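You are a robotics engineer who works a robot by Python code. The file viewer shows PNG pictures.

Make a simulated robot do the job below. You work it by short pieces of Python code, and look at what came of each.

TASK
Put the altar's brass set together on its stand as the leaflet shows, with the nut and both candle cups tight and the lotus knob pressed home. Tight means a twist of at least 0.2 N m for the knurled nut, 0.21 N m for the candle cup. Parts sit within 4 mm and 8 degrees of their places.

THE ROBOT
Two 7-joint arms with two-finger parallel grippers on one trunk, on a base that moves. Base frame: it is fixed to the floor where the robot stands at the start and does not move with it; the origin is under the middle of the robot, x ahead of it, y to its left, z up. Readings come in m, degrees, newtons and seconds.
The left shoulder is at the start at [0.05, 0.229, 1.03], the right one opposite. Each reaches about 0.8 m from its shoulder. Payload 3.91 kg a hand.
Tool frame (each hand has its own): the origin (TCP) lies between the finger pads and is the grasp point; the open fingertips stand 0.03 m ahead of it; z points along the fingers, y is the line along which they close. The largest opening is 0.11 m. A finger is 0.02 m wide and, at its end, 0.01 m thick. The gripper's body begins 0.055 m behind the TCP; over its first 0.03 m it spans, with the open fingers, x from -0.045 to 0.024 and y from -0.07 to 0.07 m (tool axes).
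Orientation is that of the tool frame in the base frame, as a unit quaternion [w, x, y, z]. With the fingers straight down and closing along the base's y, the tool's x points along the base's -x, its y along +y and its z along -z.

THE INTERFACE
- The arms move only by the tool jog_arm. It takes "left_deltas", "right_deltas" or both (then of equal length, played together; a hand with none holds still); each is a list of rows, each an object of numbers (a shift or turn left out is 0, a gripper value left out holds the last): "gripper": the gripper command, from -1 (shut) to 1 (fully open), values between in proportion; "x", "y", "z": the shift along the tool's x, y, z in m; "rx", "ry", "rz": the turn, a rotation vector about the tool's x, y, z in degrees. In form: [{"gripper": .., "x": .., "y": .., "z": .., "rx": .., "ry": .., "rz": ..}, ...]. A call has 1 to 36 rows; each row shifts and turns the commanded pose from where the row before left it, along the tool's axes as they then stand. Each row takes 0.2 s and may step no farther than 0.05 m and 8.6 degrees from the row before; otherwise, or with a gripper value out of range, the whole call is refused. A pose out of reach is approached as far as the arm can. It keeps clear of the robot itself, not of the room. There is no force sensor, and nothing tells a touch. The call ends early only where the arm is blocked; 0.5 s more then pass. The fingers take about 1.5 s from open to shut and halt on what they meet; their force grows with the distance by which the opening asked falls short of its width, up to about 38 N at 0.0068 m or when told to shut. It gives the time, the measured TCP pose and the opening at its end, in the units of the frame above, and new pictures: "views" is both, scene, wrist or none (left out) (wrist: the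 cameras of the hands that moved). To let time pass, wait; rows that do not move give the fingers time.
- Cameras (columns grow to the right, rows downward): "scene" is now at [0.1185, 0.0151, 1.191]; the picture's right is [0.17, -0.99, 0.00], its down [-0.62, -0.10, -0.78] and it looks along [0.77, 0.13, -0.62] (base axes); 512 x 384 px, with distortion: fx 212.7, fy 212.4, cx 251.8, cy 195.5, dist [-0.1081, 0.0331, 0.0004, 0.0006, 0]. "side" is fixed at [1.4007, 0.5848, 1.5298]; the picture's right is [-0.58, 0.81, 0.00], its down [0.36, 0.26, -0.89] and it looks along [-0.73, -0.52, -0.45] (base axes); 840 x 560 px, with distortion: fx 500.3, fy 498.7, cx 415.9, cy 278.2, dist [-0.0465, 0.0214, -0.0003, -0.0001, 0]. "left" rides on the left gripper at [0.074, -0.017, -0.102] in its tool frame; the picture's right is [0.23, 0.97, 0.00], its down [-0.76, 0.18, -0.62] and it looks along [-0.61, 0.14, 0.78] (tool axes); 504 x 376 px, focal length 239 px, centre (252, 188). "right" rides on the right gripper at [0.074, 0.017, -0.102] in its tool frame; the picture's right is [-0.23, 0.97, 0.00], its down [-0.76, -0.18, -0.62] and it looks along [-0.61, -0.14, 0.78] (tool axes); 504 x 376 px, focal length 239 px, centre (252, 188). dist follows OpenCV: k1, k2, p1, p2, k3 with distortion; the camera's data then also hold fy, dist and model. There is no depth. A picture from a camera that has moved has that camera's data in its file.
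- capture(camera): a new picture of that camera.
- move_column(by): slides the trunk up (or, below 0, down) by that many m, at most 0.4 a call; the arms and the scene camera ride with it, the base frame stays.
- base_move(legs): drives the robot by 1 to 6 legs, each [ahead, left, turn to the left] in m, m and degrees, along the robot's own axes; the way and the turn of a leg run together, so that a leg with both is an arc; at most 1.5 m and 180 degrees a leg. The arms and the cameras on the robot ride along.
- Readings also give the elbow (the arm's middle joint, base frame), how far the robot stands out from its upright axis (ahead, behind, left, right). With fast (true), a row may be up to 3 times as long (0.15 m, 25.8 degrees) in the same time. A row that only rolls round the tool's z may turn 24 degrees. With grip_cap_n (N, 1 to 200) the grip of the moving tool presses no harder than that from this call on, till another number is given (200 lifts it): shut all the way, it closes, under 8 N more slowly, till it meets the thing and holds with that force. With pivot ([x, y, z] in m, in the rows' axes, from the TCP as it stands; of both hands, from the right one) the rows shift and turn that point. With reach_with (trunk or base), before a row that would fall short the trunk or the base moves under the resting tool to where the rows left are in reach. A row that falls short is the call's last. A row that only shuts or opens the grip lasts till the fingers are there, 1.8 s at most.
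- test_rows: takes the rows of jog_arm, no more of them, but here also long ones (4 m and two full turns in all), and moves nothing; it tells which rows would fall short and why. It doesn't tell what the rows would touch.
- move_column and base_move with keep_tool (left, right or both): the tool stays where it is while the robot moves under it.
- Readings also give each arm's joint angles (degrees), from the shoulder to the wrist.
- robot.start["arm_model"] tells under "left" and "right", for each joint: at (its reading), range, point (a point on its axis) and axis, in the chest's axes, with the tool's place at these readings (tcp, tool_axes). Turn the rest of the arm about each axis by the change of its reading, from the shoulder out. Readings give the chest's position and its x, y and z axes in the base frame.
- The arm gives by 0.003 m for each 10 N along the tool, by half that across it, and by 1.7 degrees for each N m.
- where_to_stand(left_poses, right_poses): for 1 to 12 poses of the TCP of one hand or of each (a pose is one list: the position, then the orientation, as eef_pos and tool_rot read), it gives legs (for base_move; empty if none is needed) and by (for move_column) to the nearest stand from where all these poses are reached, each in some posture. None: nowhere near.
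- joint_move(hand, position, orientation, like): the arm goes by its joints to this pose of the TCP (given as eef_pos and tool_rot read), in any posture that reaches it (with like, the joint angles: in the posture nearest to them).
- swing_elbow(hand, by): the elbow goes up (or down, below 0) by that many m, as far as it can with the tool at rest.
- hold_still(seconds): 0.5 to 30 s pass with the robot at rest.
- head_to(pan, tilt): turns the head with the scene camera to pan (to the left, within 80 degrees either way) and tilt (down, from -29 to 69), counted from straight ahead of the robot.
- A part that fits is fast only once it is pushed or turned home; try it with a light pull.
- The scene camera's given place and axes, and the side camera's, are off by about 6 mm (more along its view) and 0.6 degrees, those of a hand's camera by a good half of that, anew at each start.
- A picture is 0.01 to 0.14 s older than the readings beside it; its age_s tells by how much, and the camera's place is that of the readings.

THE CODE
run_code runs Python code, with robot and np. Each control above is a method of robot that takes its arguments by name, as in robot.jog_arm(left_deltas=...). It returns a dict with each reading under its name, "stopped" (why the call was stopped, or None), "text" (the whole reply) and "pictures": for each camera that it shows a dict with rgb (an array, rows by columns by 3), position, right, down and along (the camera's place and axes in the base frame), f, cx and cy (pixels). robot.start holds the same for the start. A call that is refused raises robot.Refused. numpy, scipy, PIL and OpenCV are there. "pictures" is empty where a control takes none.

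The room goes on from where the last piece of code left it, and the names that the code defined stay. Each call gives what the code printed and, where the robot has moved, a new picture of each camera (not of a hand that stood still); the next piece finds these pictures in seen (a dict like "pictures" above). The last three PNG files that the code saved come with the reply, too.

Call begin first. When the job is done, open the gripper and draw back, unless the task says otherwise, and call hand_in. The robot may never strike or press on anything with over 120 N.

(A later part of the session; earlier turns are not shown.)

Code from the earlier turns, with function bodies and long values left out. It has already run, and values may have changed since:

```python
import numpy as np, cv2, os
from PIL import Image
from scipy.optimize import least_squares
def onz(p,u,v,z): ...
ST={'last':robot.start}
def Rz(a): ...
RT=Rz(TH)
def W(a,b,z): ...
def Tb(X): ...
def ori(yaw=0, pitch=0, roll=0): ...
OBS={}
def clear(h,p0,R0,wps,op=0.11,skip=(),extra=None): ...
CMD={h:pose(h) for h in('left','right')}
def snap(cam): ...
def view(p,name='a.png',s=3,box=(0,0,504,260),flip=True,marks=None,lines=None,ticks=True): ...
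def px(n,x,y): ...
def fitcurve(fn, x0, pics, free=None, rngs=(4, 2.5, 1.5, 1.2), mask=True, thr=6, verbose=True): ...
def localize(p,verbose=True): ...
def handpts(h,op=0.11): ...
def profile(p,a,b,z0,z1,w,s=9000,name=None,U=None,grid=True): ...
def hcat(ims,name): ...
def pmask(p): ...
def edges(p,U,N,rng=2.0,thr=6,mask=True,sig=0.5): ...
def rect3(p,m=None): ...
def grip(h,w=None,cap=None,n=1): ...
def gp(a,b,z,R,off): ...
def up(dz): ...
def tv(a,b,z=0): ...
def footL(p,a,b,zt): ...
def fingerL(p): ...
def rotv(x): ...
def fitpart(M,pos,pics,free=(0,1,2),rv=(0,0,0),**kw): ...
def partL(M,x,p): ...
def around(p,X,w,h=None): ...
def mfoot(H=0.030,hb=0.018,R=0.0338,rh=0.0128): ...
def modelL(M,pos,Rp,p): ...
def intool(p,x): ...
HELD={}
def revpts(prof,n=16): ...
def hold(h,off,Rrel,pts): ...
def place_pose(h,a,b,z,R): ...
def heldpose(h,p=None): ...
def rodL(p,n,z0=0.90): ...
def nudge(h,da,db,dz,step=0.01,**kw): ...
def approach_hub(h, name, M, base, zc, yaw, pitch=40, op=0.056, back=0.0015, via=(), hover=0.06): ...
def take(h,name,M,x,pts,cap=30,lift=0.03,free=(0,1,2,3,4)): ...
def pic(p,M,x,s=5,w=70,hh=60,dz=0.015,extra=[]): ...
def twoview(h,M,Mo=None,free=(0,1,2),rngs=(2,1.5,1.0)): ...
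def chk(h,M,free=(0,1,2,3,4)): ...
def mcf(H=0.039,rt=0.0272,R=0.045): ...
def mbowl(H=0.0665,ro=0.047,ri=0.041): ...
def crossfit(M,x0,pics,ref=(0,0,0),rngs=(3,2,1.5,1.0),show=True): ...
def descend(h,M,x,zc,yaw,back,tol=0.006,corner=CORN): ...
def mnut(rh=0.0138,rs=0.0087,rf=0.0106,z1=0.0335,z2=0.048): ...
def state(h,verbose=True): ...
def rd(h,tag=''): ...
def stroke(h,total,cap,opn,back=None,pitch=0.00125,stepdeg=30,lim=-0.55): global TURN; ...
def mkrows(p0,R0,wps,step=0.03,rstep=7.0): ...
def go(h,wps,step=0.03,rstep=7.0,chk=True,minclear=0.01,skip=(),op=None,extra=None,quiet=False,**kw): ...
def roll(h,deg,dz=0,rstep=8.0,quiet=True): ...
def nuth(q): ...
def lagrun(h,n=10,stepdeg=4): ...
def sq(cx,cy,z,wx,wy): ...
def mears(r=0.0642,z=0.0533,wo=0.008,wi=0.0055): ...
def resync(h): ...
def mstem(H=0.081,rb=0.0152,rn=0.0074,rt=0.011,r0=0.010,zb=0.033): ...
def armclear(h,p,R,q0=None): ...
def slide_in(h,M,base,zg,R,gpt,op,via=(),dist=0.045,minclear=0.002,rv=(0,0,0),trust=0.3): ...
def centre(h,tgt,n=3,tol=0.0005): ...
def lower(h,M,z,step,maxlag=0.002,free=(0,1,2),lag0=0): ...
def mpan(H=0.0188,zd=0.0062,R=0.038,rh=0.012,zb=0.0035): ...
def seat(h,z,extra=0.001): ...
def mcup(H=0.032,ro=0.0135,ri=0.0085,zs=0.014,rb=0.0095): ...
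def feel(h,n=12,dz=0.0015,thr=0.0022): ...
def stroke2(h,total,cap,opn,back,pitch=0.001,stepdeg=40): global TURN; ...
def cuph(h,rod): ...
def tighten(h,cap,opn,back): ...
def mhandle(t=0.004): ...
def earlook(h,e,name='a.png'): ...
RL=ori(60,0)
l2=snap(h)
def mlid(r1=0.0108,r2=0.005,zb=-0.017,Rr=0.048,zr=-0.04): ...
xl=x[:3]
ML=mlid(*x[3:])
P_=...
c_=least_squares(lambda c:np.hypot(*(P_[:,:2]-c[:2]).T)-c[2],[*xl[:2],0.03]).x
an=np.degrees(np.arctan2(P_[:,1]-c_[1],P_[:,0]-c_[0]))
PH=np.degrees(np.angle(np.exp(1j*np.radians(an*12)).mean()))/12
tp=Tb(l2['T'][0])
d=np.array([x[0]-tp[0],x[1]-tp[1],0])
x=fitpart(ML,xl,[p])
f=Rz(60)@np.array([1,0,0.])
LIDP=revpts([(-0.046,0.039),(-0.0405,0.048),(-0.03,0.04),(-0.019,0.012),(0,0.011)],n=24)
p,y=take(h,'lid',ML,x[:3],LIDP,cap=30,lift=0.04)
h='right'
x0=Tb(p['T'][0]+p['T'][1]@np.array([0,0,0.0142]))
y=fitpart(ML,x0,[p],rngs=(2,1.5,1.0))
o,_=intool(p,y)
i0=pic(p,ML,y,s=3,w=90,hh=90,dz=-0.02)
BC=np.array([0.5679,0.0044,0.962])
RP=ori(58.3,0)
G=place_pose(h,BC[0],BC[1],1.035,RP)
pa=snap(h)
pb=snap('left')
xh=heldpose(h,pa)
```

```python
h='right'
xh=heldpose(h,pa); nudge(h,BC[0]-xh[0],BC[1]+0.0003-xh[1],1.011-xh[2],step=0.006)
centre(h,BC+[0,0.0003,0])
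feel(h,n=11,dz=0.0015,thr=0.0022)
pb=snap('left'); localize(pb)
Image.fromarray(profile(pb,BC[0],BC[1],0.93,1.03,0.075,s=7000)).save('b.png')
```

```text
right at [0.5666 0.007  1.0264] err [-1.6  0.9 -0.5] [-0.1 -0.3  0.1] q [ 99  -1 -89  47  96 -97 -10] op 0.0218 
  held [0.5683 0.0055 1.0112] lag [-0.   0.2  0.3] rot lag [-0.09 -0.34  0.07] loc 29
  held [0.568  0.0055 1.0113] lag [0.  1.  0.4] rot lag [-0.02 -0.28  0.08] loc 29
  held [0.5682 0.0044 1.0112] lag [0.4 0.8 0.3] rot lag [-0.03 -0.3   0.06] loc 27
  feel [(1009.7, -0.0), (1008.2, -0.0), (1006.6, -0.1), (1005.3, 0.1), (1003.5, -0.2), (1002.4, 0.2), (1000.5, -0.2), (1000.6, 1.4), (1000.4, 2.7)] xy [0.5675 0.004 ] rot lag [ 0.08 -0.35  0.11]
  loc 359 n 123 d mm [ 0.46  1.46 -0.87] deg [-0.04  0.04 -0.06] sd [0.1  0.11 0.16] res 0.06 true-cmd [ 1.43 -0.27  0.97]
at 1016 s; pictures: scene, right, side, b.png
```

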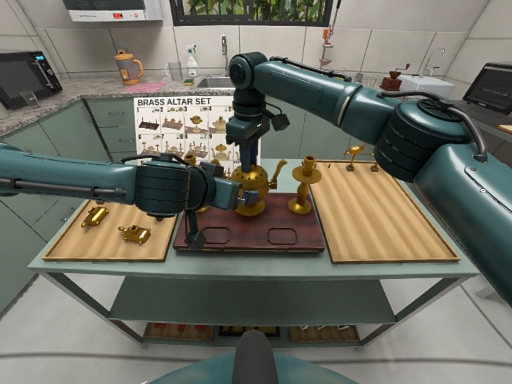

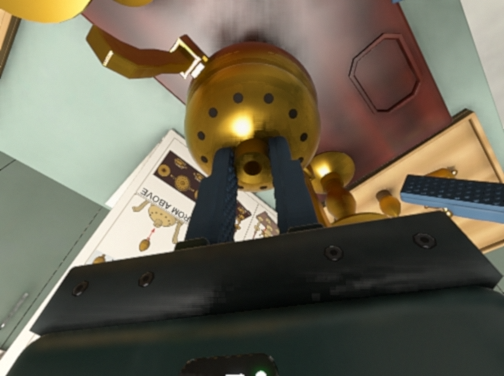

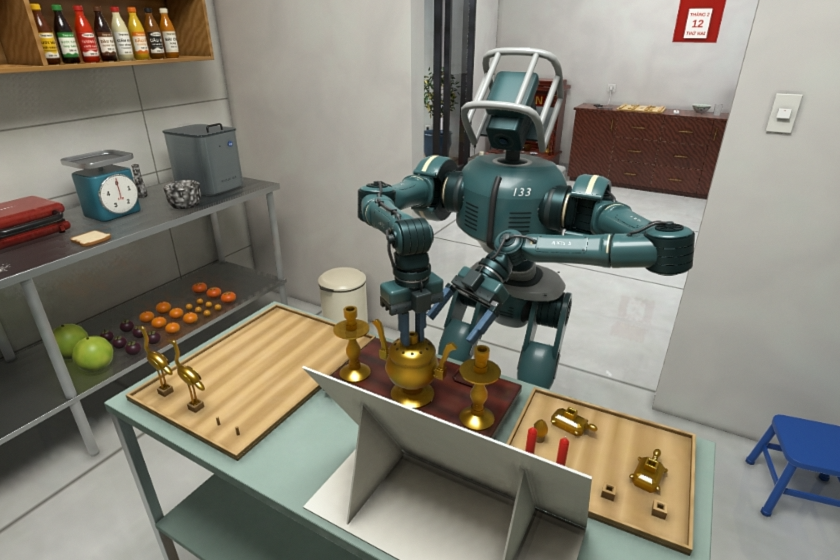

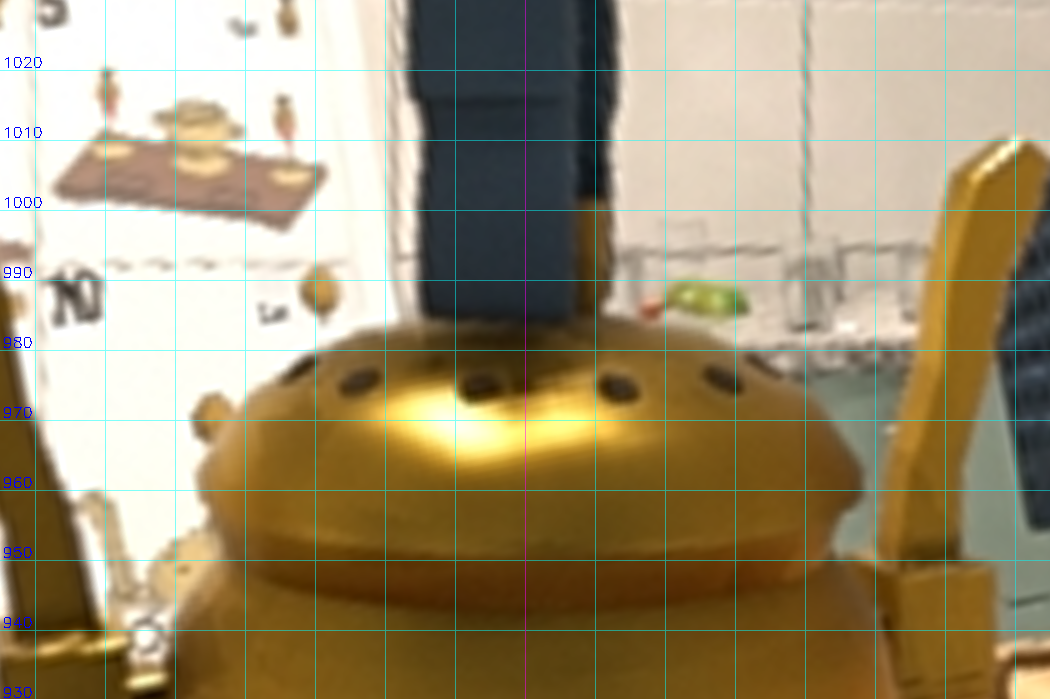

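```python
h='right'
nudge(h,0,0,0.002,step=0.001); grip(h,0.04); nudge(h,0,0,0.035,step=0.008)
pa=snap(h); localize(pa); pb=snap('left'); localize(pb)
HUB=fitpart(ML,[BC[0],BC[1],1.0005],[pa],rngs=(2,1.5,1.0))[:3]
HUB2=fitcurve(lambda x,p:modelL(ML if p is pa else [('s',[(-0.016,0.011),(-0.002,0.011)]),('c',0,0.011,60,180)],x[:3],np.eye(3),p),HUB,[pa,pb],rngs=(2,1.5,1.0))
hcat([pic(pa,ML,HUB2,s=3,w=90,hh=90,dz=-0.02),pic(pb,ML,HUB2,s=4,w=70,hh=60,dz=-0.02)],'a.png')
OBS['lidC']=(BC[0],BC[1],0.0115,0.96,1.001); OBS['lidC_m']=(BC[0],BC[1],0.035,0.96,0.984); OBS['lidC_b']=(BC[0],BC[1],0.049,0.96,0.97)
nudge(h,0,0,0.025,step=0.015)
h='left'
KB=np.array([0.5377,0.2664,0.827])
go(h,[(W(0.45,0.14,1.03),ori(-15,48)),(W(0.47,0.26,1.0),ori(0,40)),(W(0.515,0.2664,0.905),ori(0,40))],minclear=0.008)
k1=snap(h); localize(k1)
Image.fromarray(profile(k1,KB[0],KB[1],0.815,0.885,0.03,s=11000)).save('b.png')
```

```text
right at [0.5662 0.005  1.015 ] err [-1.5  0.7 -0.4] [ 0.1 -0.2 -0. ] q [ 98   0 -89  48  95 -96  -9] op 0.0218 
right opening 0.0398
right at [0.5665 0.0054 1.0523] err [-1.2  1.1  1.9] [ 0.1 -0.2 -0. ] q [102  -2 -89  45  98 -99 -11] op 0.0398 
  loc 360 n 37 d mm [ 0.66 -0.21 -0.81] deg [-0.04 -0.01 -0.02] sd [0.23 0.16 0.19] res 0.04 true-cmd [-0.55  0.85  1.08]
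  loc 361 n 124 d mm [-0.16 -0.51  0.17] deg [-0.05 -0.01 -0.04] sd [0.1  0.1  0.15] res 0.04 true-cmd [ 1.51 -0.41  1.01]
  part [0.5677 0.0041 1.0009] rot deg [0. 0. 0.]
  fit [0.5677 0.004  1.0011] n 222 med px 0.23
right at [0.5651 0.0054 1.0741] err [-2.6  1.1 -1.3] [ 0.1 -0.2  0.1] q [ 104   -3  -87   42   98 -101  -12] op 0.0398 
left at [0.5136 0.2679 0.9047] err [-1.4  1.6 -0.3] [ 0.1 -0.2 -0.2] q [  91   62 -109  116   43  -56   73] op 0.1093 (0.0118, 'turB', 3.0)
  loc 362 n 39 d mm [ 0.65 -1.32 -0.31] deg [0.04 0.04 0.03] sd [0.14 0.15 0.2 ] res 0.06 true-cmd [-0.8   0.24 -0.64]
at 1023 s; pictures: scene, right, left, side, a.png, b.png
```

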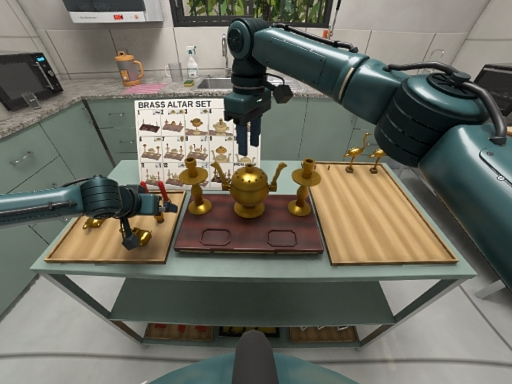

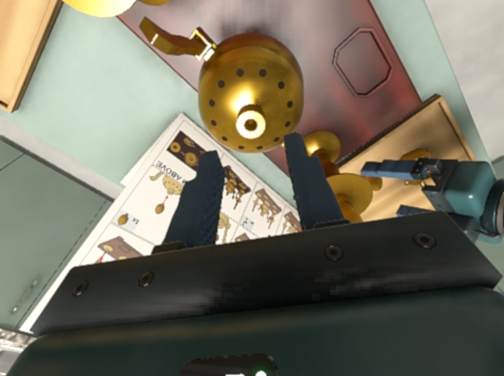

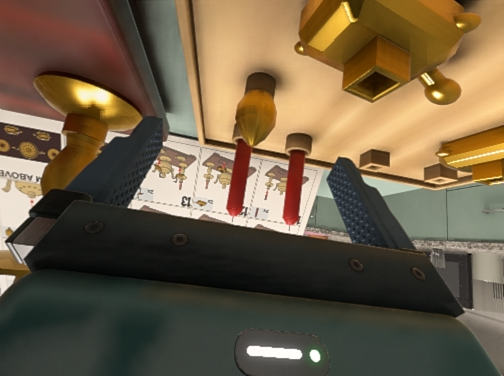

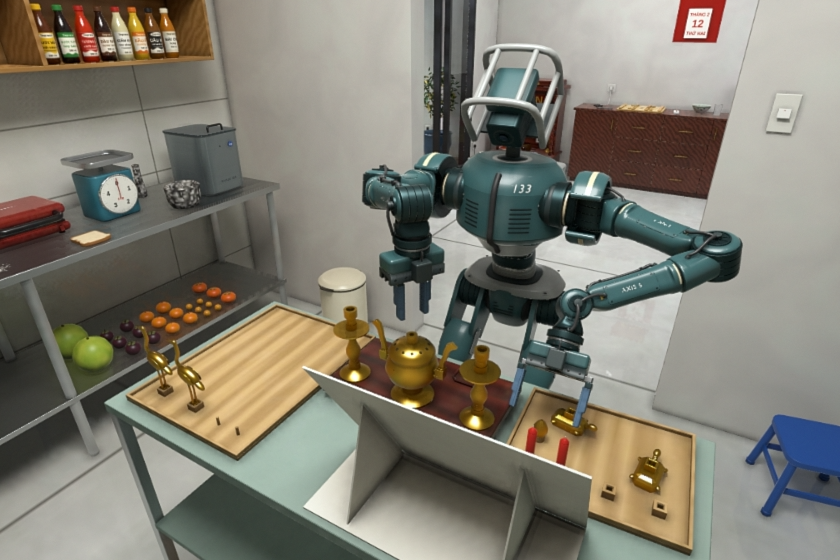

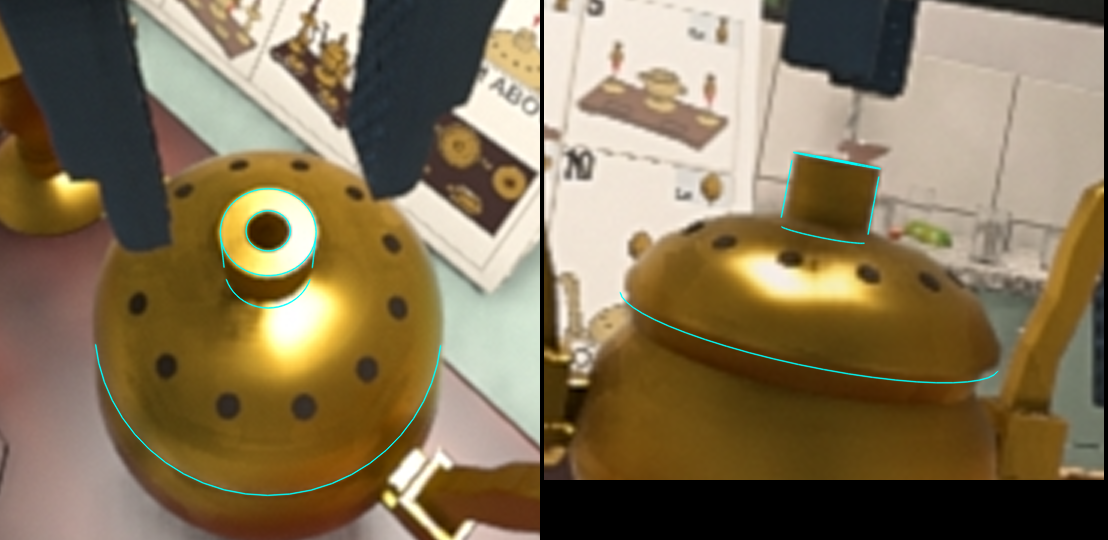

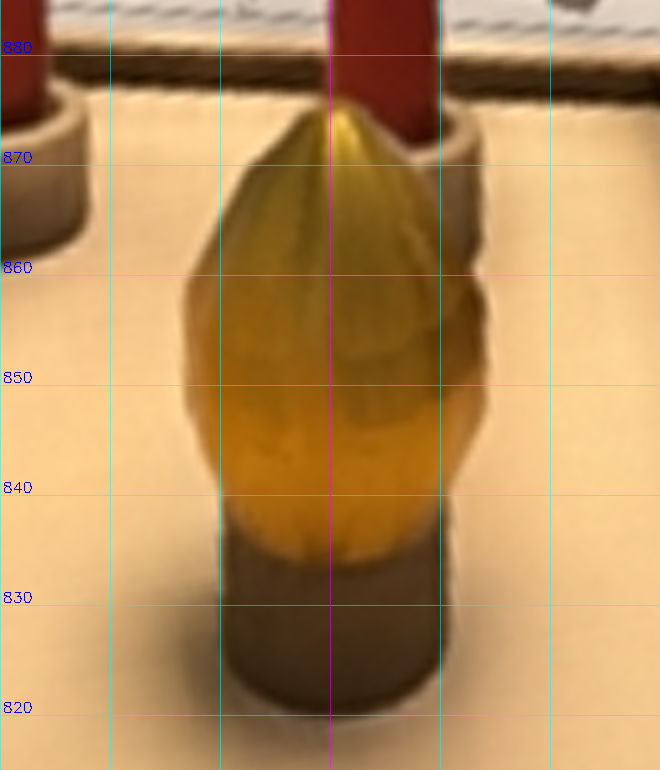

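```python
h='left'; HUB=HUB2.copy()
for yw in (0,-30,-45,-60,-75,-90):
    R=ori(yw,0); G=W(KB[0],KB[1],0.875)
    print(yw,clear(h,G+up(0.1),R,[(G,R)],0.042,skip=('knob','table')),armclear(h,G,R))
```

```text
0 (0.0025, 'turB', 0.83) (array([ 86,  43, -97,  79,  89, -80,  36]), np.float64(0.0), [(np.float64(0.233), 'table'), (np.float64(0.062), 'cupL')])
-30 (0.0051, 'panL_d', 1.0) (array([ 86,  43, -98,  79,  89, -80,   6]), np.float64(0.0), [(np.float64(0.234), 'table'), (np.float64(0.062), 'cupL')])
-45 (0.0091, 'cand2_w', 1.0) (array([  88,   43, -101,   79,   91,  -78,   -9]), np.float64(0.0), [(np.float64(0.241), 'table'), (np.float64(0.062), 'cupL')])
-60 (0.0042, 'turB', 0.83) (array([ 87,  43, -99,  79,  90, -79, -24]), np.float64(0.0), [(np.float64(0.237), 'table'), (np.float64(0.062), 'cupL')])
-75 (-0.0032, 'turB', 0.92) (array([  88,   43, -101,   79,   91,  -78,  -39]), np.float64(0.0), [(np.float64(0.24), 'table'), (np.float64(0.062), 'cupL')])
-90 (-0.0083, 'turB', 1.0) (array([  90,   43, -104,   79,   93,  -77,  -54]), np.float64(0.0), [(np.float64(0.247), 'table'), (np.float64(0.062), 'cupL')])
at 1023 s; pictures: none, as the robot has not moved
```

```python
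h='left'; RK=ori(-40,0)
grip(h,0.042)
go(h,[(W(0.52,0.275,0.97),ori(-10,30)),(W(0.53,0.275,0.975),RK),(W(KB[0],KB[1]+0.002,0.96),RK),(W(KB[0],KB[1],0.915),RK,0.012)],minclear=0.005)
k2=snap(h); localize(k2)
KPR=[(0.0135,0.0085),(0.018,0.0115),(0.0235,0.0135),(0.031,0.0133),(0.040,0.0085),(0.0475,0.0012)]
MKN=[('s',KPR,24),('c',0,0.0102,70),('s',[(0.001,0.0102),(0.011,0.0102)])]
xk=fitpart(MKN,KB,[k1,k2])
hcat([pic(k1,MKN,xk,s=7,w=35,hh=50,dz=0.024),pic(k2,MKN,xk,s=7,w=55,hh=50,dz=0.024,extra=fingerL(k2))],'a.png')
```

```text
left opening 0.0442
left at [0.5375 0.2663 0.9152] err [-0.2 -0.   0.2] [-0.1  0.1  0.1] q [  96   43 -107   81   97  -79   -4] op 0.0417 (0.0087, 'knob', 0.0)
  loc 363 no leaflet 1
  part [0.5382 0.2662 0.8272] rot deg [0. 0. 0.]
at 1029 s; pictures: scene, left, side, a.png
```

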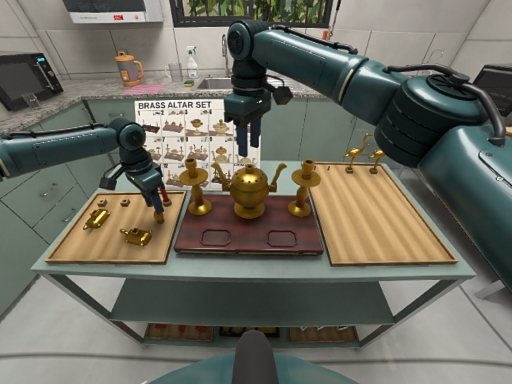

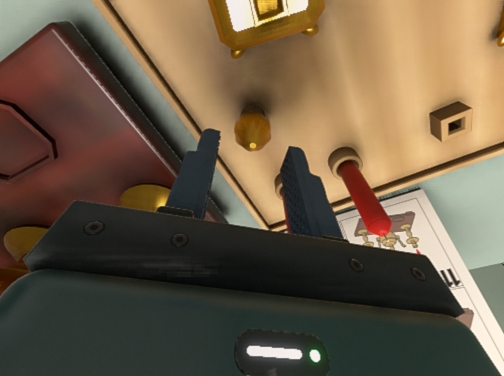

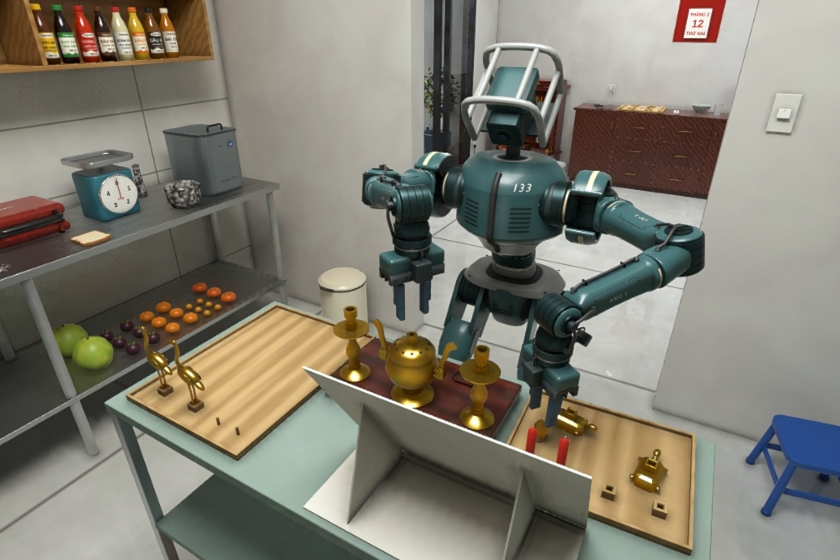

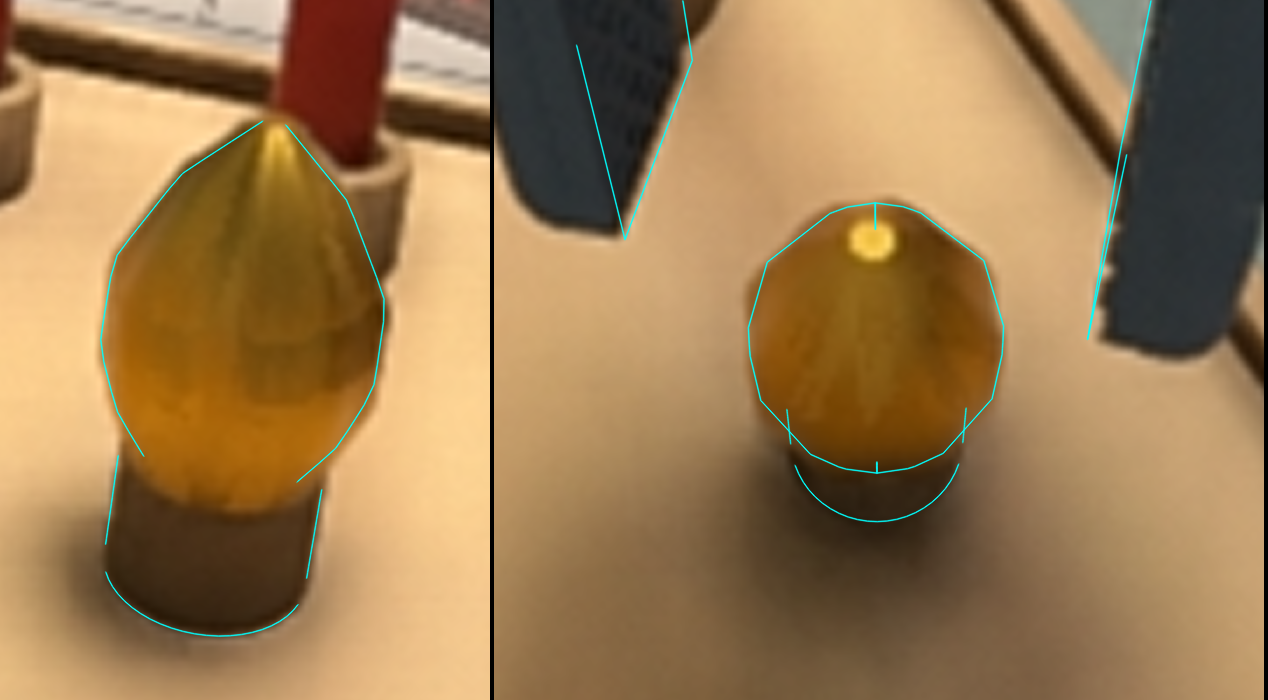

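```python
h='left'
tp=Tb(k2['T'][0]); nudge(h,xk[0]-tp[0],xk[1]-tp[1],0)
go(h,[(CMD[h][0]+up(0.8735-Tb(CMD[h][0])[2]),RK,0.007)],minclear=0.002,skip=('knob',))
p=snap(h); x=fitpart(MKN,xk[:3],[p],free=(0,1),rngs=(2,1.5,1)); print('in tool',np.round(intool(p,x)[0]*1000,1))
i0=pic(p,MKN,x,s=6,w=50,hh=50,dz=0.024,extra=fingerL(p))
Image.fromarray(i0).save('a.png')
```

```text
left at [0.5371 0.2664 0.9142] err [-1.3  0.1 -0.8] [-0.1  0.   0.1] q [  96   43 -107   80   97  -79   -4] op 0.0417 
left at [0.5379 0.2663 0.8727] err [-0.5 -0.  -0.8] [-0.1  0.1  0.1] q [  92   42 -107   79   95  -75   -4] op 0.0417 (0.0103, 'cand2', 1.0)
  part [0.5378 0.2663 0.8272] rot deg [0. 0. 0.]
in tool [ 0.1 -0.  45.5]
at 1031 s; pictures: scene, left, side, a.png
```

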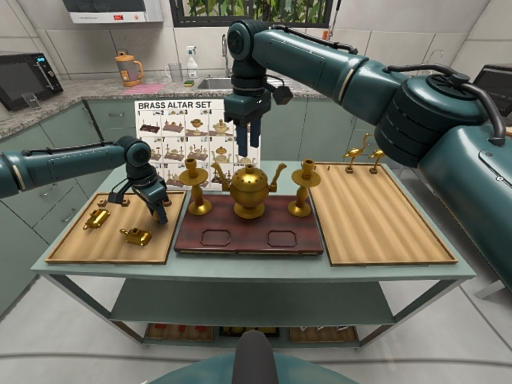

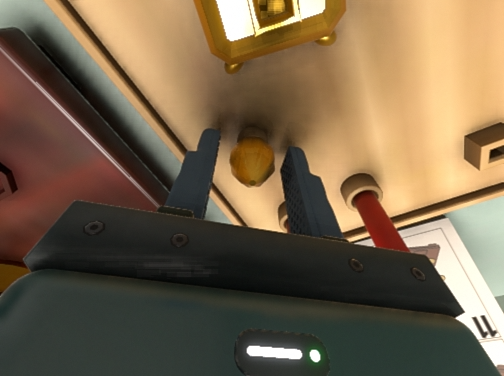

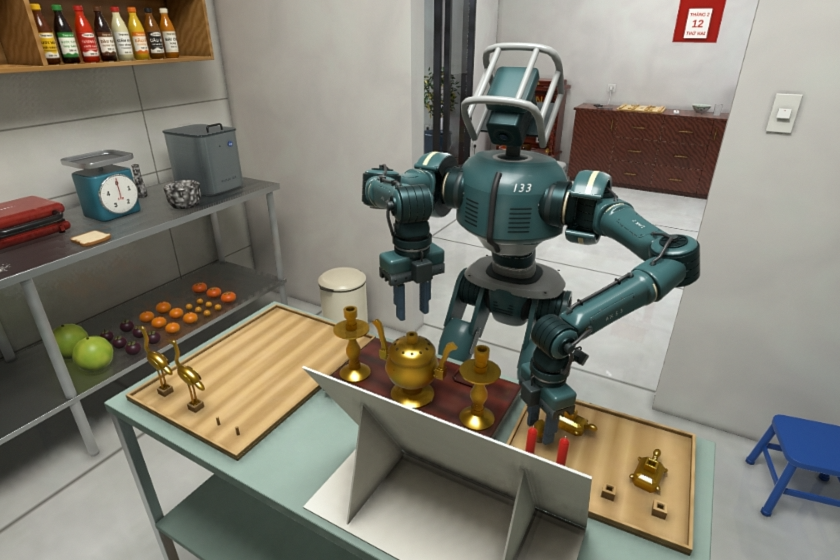

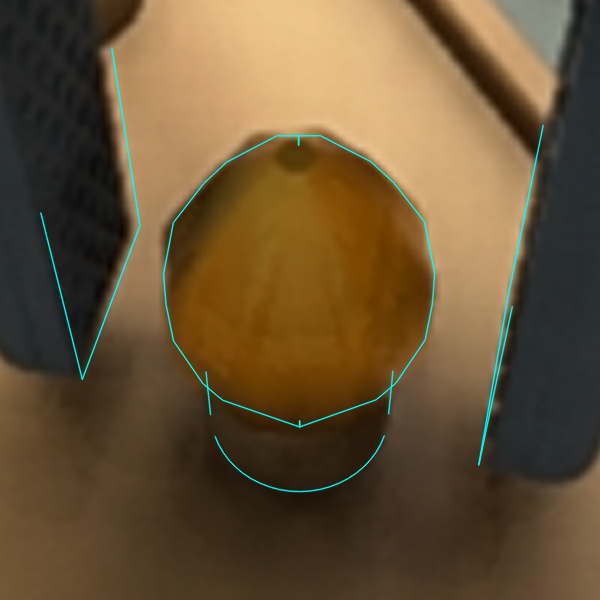

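```python
h='left'
grip(h,None,cap=30); OBS.pop('knob'); OBS['kholder']=(0.5378,0.2663,0.0105,0.8,0.841)
nudge(h,0,0,0.008,step=0.002); nudge(h,0,0,0.03,step=0.006)
p=snap(h); KNP=revpts([(0,0.005),(0.012,0.005)]+KPR)
hold(h,[0,0,0.0455],RK.T@RT,KNP); MK1=[('s',KPR,24)]
x=heldpose(h,p); Image.fromarray(pic(p,MK1,x,s=6,w=50,hh=50,dz=0.024,extra=fingerL(p))).save('a.png')
grip('right',0.11)
go('right',[(W(0.47,-0.03,1.10),ori(30,30)),(W(0.47,-0.015,1.025),ori(10,52))],minclear=0.008)
```

```text
left opening 0.0254
left at [0.5391 0.2662 0.8813] err [ 0.7 -0.1 -0.2] [-0.1  0.   0.1] q [  92   42 -107   79   95  -76   -4] op 0.0254 
left at [0.5388 0.2674 0.9095] err [ 0.3  1.1 -2. ] [-0.1  0.1  0.1] q [  98   42 -109   80   98  -77   -4] op 0.0254 
right opening 0.1096
right at [ 0.4684 -0.0148  1.0264] err [-1.7  0.2  1.4] [-0.  -0.1  0.4] q [ 97  24 -96 122  42 -84  92] op 0.1096 (0.0444, 'handR_t', 1.8900000000000001)
at 1039 s; pictures: scene, right, left, side, a.png
```

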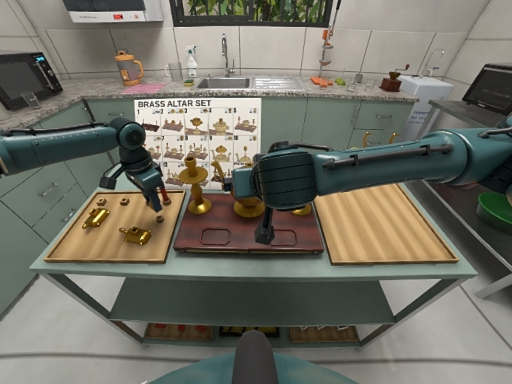

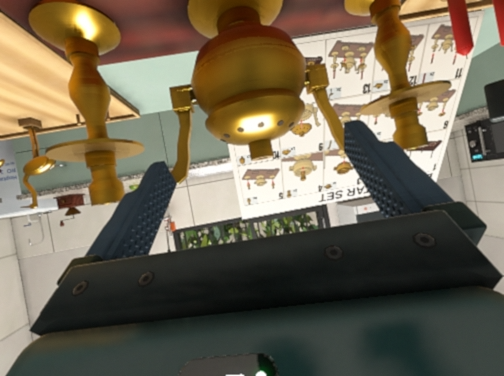

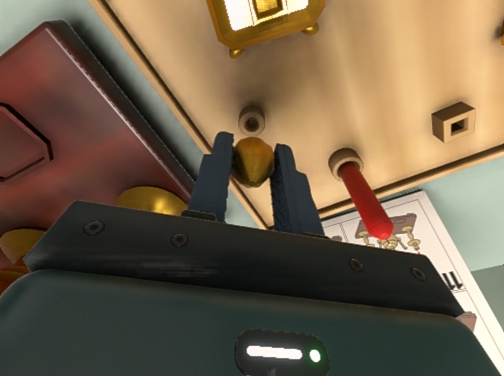

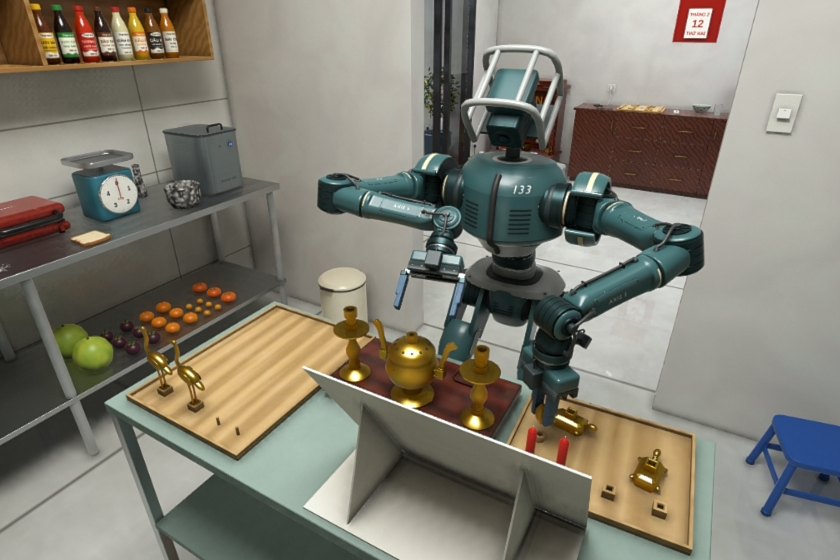

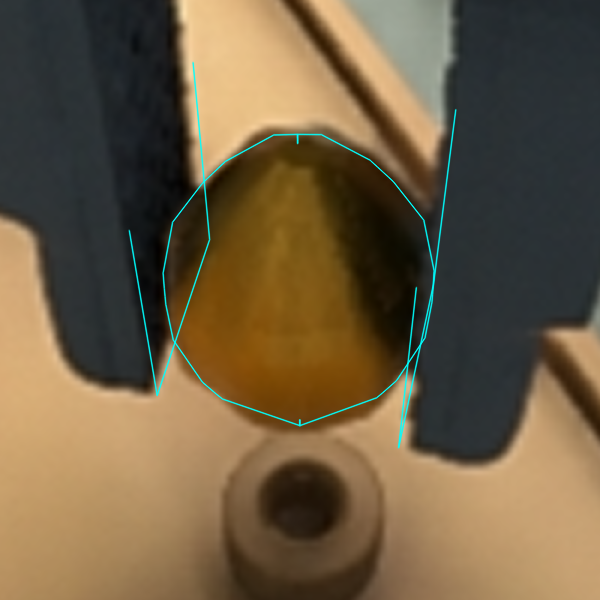

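```python
h='left'
def hh(minok=0.015):
    A=CMD['left'][0]+handpts('left',ST['last']['left_opening'])@CMD['left'][1].T; B=CMD['right'][0]+handpts('right',ST['last']['right_opening'])@CMD['right'][1].T
    from scipy.spatial import cKDTree
    return round(cKDTree(A).query(B)[0].min(),3)
def hhp(h,p,R):
    sv=CMD[h]; CMD[h]=(p,R); d=hh(); CMD[h]=sv; return d
RP0=ori(-10,0); RP=ori(-90,0)
for R in (RP0,ori(-50,0),RP):
    G=place_pose(h,HUB[0],HUB[1],1.012,R); print(hhp(h,G,R),armclear(h,G,R))
go(h,[(place_pose(h,0.53,0.28,0.95,RK),RK),(place_pose(h,0.53,0.28,1.04,RK),RK),(place_pose(h,0.568,0.1,1.045,RK),RK),(place_pose(h,HUB[0],HUB[1],1.04,RP0),RP0),(place_pose(h,HUB[0],HUB[1],1.012,RP0),RP0,0.012)],extra=HELD[h]['ex'],minclear=0.008)
def knoblook(name='a.png',z0=0.985,z1=1.05):
    pa=snap('left'); localize(pa,False); pb=snap('right'); localize(pb,False); xh=heldpose('left',pa); lag=RT.T@(pa['T'][0]-pa['cmd'][0])
    print('  held',xh[:3],np.round(np.degrees(xh[3:]),2),'lag',np.round(lag*1000,1),pa.get('loc'),pb.get('loc'))
    return pa,pb,xh,profile(pb,HUB[0],HUB[1],z0,z1,0.025,s=11000)
pa0,pb0,xh0,i0=knoblook()
roll(h,80)
pa,pb,xh,i1=knoblook()
hcat([i0,i1],'a.png')
```

```text
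0.059 (array([ 107,   -1, -102,   46,  111,  -93,   36]), np.float64(0.0), [(np.float64(0.234), 'cupL'), (np.float64(0.182), 'handL_t')])
0.046 (array([ 106,   -1, -100,   46,  109,  -94,   -4]), np.float64(0.0), [(np.float64(0.231), 'cupL'), (np.float64(0.181), 'handL_t')])
0.043 (array([106,  -1, -98,  46, 107, -95, -44]), np.float64(0.0), [(np.float64(0.228), 'cupL'), (np.float64(0.18), 'handL_t')])
left at [0.5672 0.0023 1.057 ] err [-0.5 -1.7 -0.5] [-0.2 -0.  -0.3] q [ 107    0 -102   47  111  -93   36] op 0.0254 (0.011, 'lidC', 5.0)
  held [0.5687 0.0037 1.0123] [-0.16  0.03 29.8 ] lag [ 1.1 -0.1  0.3] 100 108
  held [0.5682 0.0037 1.0119] [ -0.08   0.31 -50.09] lag [ 0.8 -0.2 -0.1] 62 113
at 1046 s; pictures: scene, left, side, a.png
```

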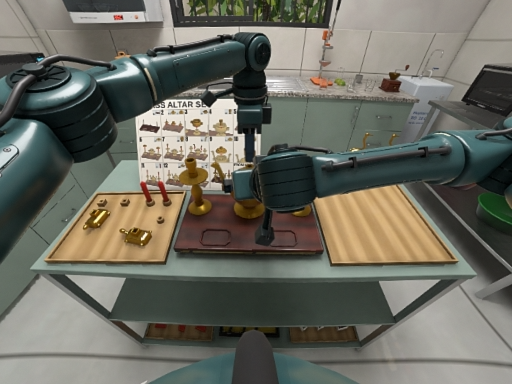

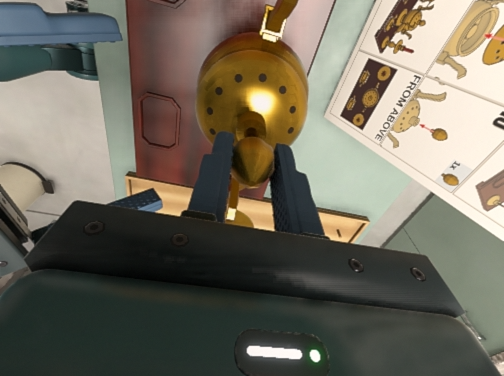

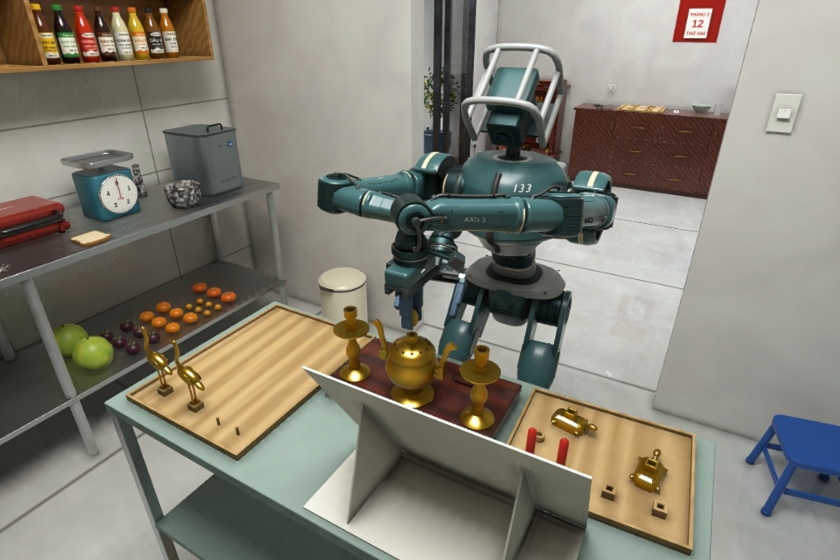

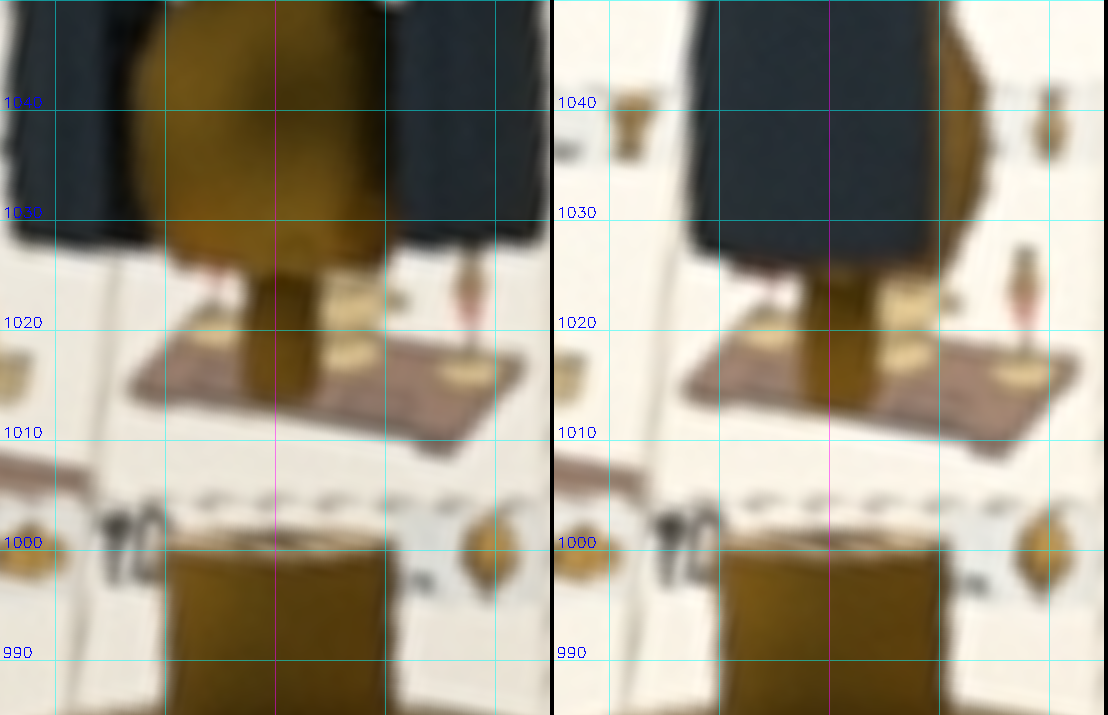

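```python
h='left'
hold(h,[0,0,0.0443],HELD[h]['R'],KNP)
xh=heldpose(h,pa); nudge(h,HUB[0]-xh[0],HUB[1]-xh[1],1.004-xh[2],step=0.004)
centre(h,HUB)
pa,pb,xh,i0=knoblook(z0=0.98,z1=1.04)
feel(h,n=14,dz=0.0015,thr=0.003)
pa,pb,xh,i1=knoblook(z0=0.98,z1=1.04)
hcat([i0,i1],'a.png')
```

```text
left at [0.5664 0.0042 1.0487] err [-0.8 -0.1  0.3] [-0.1  0.2  0.1] q [104   0 -97  48 105 -94 -42] op 0.0254 
  held [0.5675 0.0044 1.0045] lag [0.6 0.2 0.5] rot lag [-0.06  0.18  0.04] loc 61
  held [0.5675 0.0044 1.0045] [ -0.07   0.22 -49.97] lag [0.6 0.2 0.5] 61 109
  feel [(1003.0, -0.0), (1001.6, 0.1), (1000.2, 0.2), (998.9, 0.3), (997.3, 0.3), (995.8, 0.3), (994.3, 0.3), (992.5, -0.1), (990.5, -0.5), (990.0, 0.4), (990.1, 2.0), (990.1, 3.5)] xy [0.5677 0.004 ] rot lag [-0.06  0.17  0.07]
  held [0.5678 0.004  0.9901] [ -0.07   0.21 -49.93] lag [ 0.8 -0.2  4. ] 61 108
at 1052 s; pictures: scene, left, side, a.png
```

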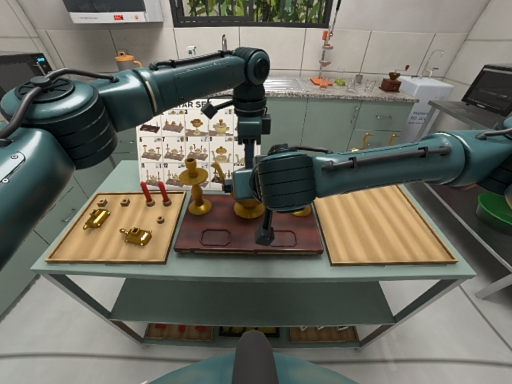

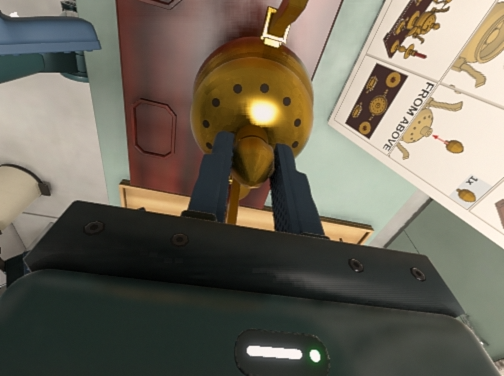

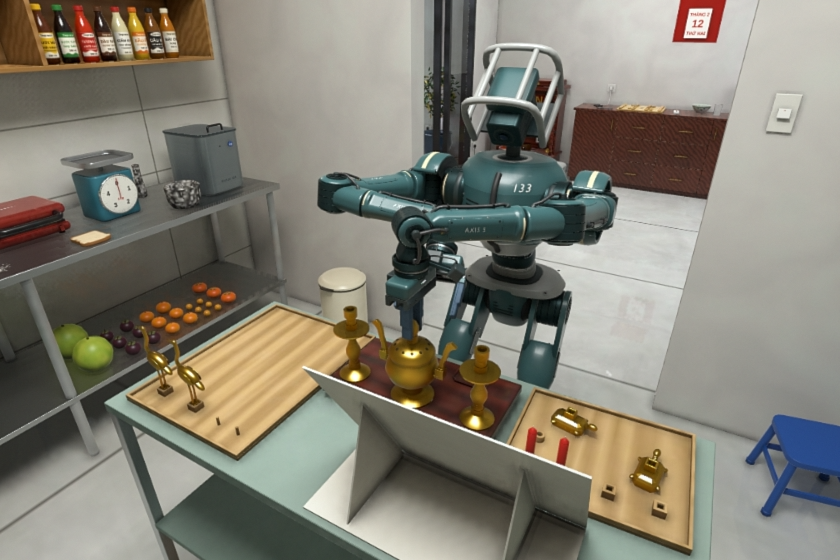

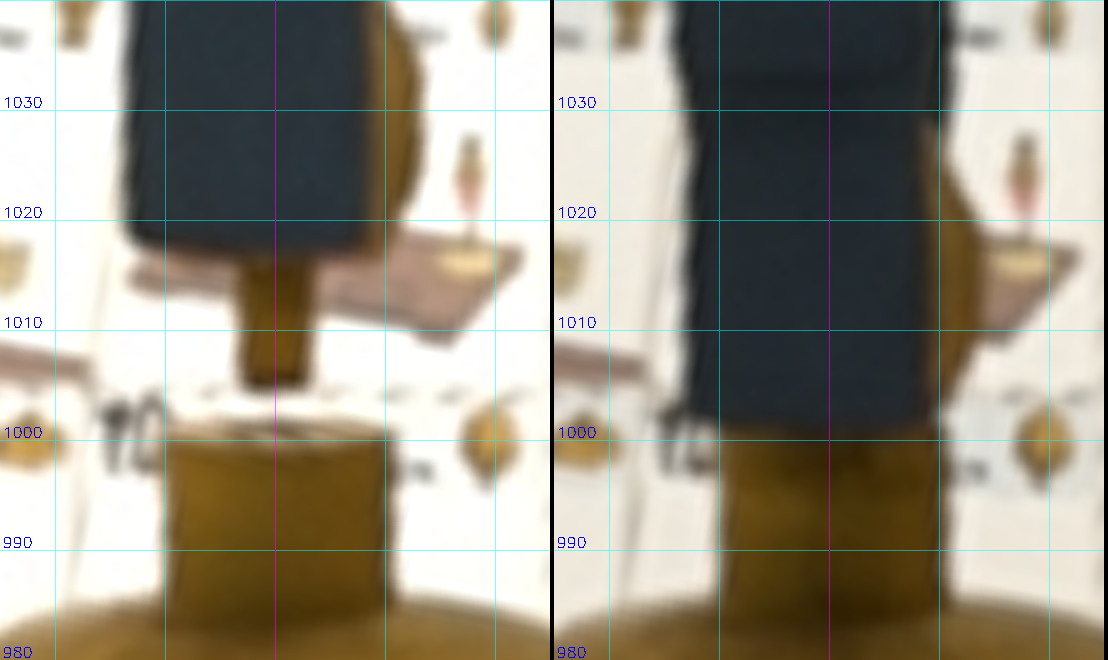

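```python
h='left'
grip(h,None,cap=38)
for i in range(6):
    nudge(h,0,0,-0.0015,step=0.0015,quiet=True); p,x,lag,dr=state(h,False); print(np.round(x[:3]*1000,2),np.round(lag*1000,1),np.round(dr,2),ST['last']['left_opening'])
    if lag[2]>0.0115: break
pa,pb,xh,i2=knoblook(z0=0.98,z1=1.04)
hcat([i1,i2],'a.png')
Image.fromarray(pic(pa,MK1,xh,s=6,w=50,hh=50,dz=0.024)).save('b.png')
```

```text
left opening 0.0253
[567.79   3.86 990.05] [ 0.8 -0.3  5.5] [-0.07  0.1   0.11] 0.0253
[567.81   3.85 990.06] [ 0.8 -0.3  7. ] [-0.07  0.1   0.1 ] 0.0253
[567.77   3.99 990.02] [ 0.6 -0.1  8.5] [-0.22 -0.03  0.01] 0.0253
[567.72   4.13 989.98] [0.5 0.1 9.9] [-0.33 -0.18 -0.03] 0.0253
[567.67   4.32 989.97] [ 0.4  0.4 11.4] [-0.4  -0.27 -0.06] 0.0253
[567.92   4.23 990.01] [ 0.6  0.3 12.9] [-0.41 -0.32 -0.05] 0.0253
  held [0.5679 0.0042 0.99  ] [ -0.42  -0.28 -50.05] lag [ 0.6  0.3 12.9] 61 108
at 1055 s; pictures: scene, side, a.png, b.png
```

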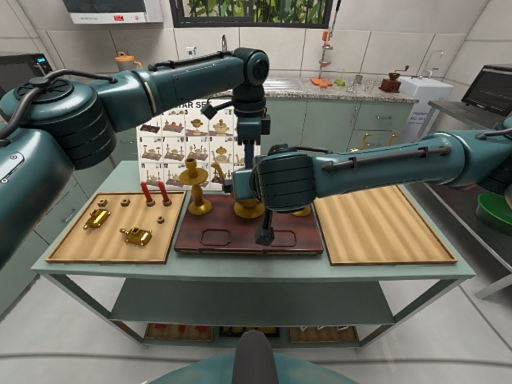

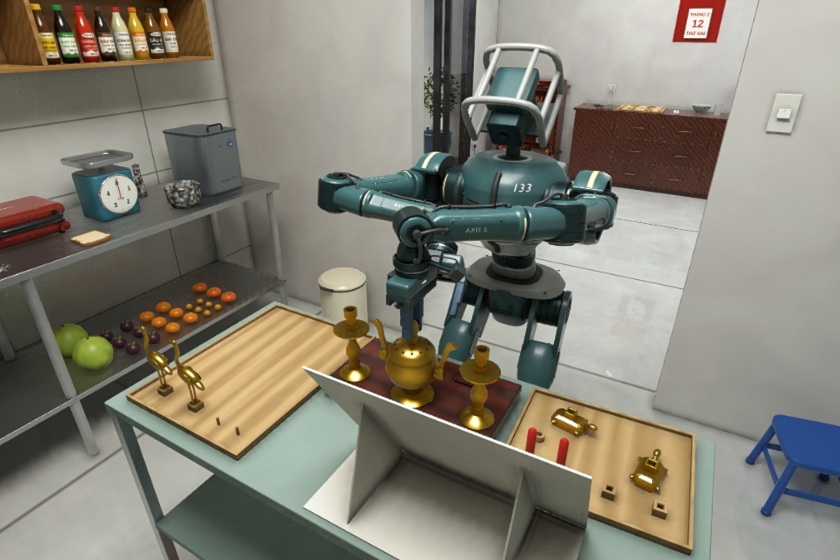

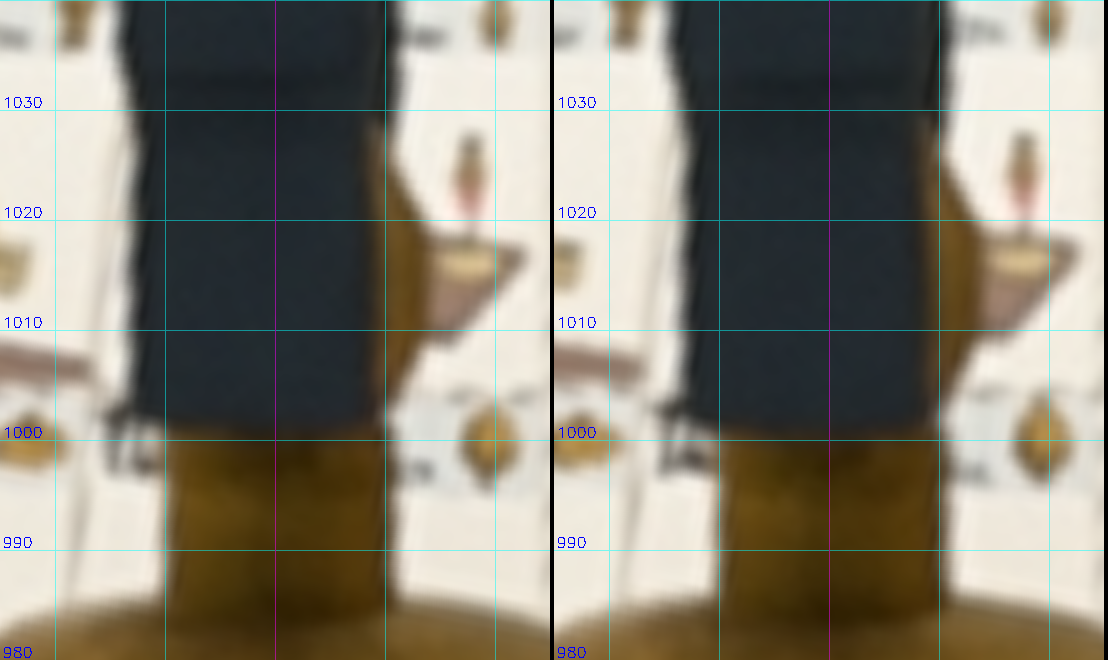

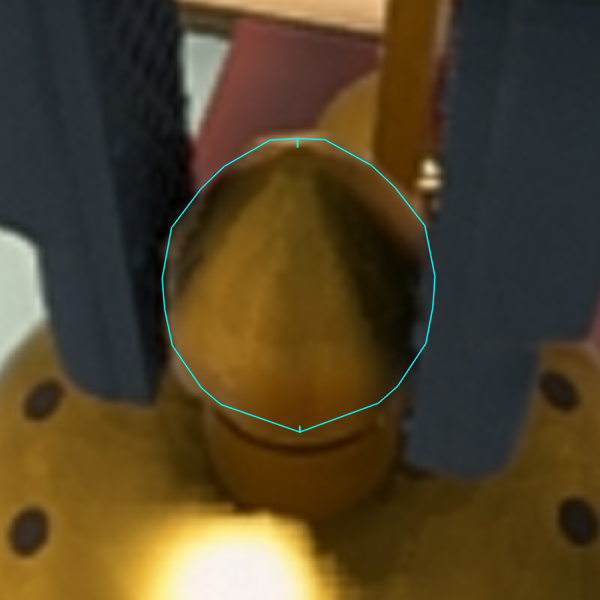

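```python
h='left'
nudge(h,0,0,0.012,step=0.002)
pa,pb,xh,i1=knoblook(z0=0.95,z1=1.03); pb1=pb
nudge(h,0,0,0.0045,step=0.001)
pa,pb,xh,i2=knoblook(z0=0.95,z1=1.03)
hcat([profile(q,HUB[0],HUB[1],0.94,1.03,0.052,s=6000) for q in(pb1,pb)],'a.png')
```

```text
left at [0.5667 0.0057 1.0341] err [-0.5  1.4  0.7] [-0.2 -0.   0.1] q [103   1 -98  50 105 -92 -42] op 0.0253 
  held [0.5682 0.0048 0.99  ] [ -0.16  -0.06 -50.  ] lag [1.  0.7 1. ] 62 106
left at [0.5667 0.004  1.0372] err [-0.5 -0.3 -0.7] [-0.1  0.2  0.1] q [103   1 -98  49 105 -93 -42] op 0.0253 
  held [0.5682 0.004  0.993 ] [ -0.1    0.21 -49.92] lag [ 1.2 -0.2 -0.5] 61 105
at 1058 s; pictures: scene, left, side, a.png
```

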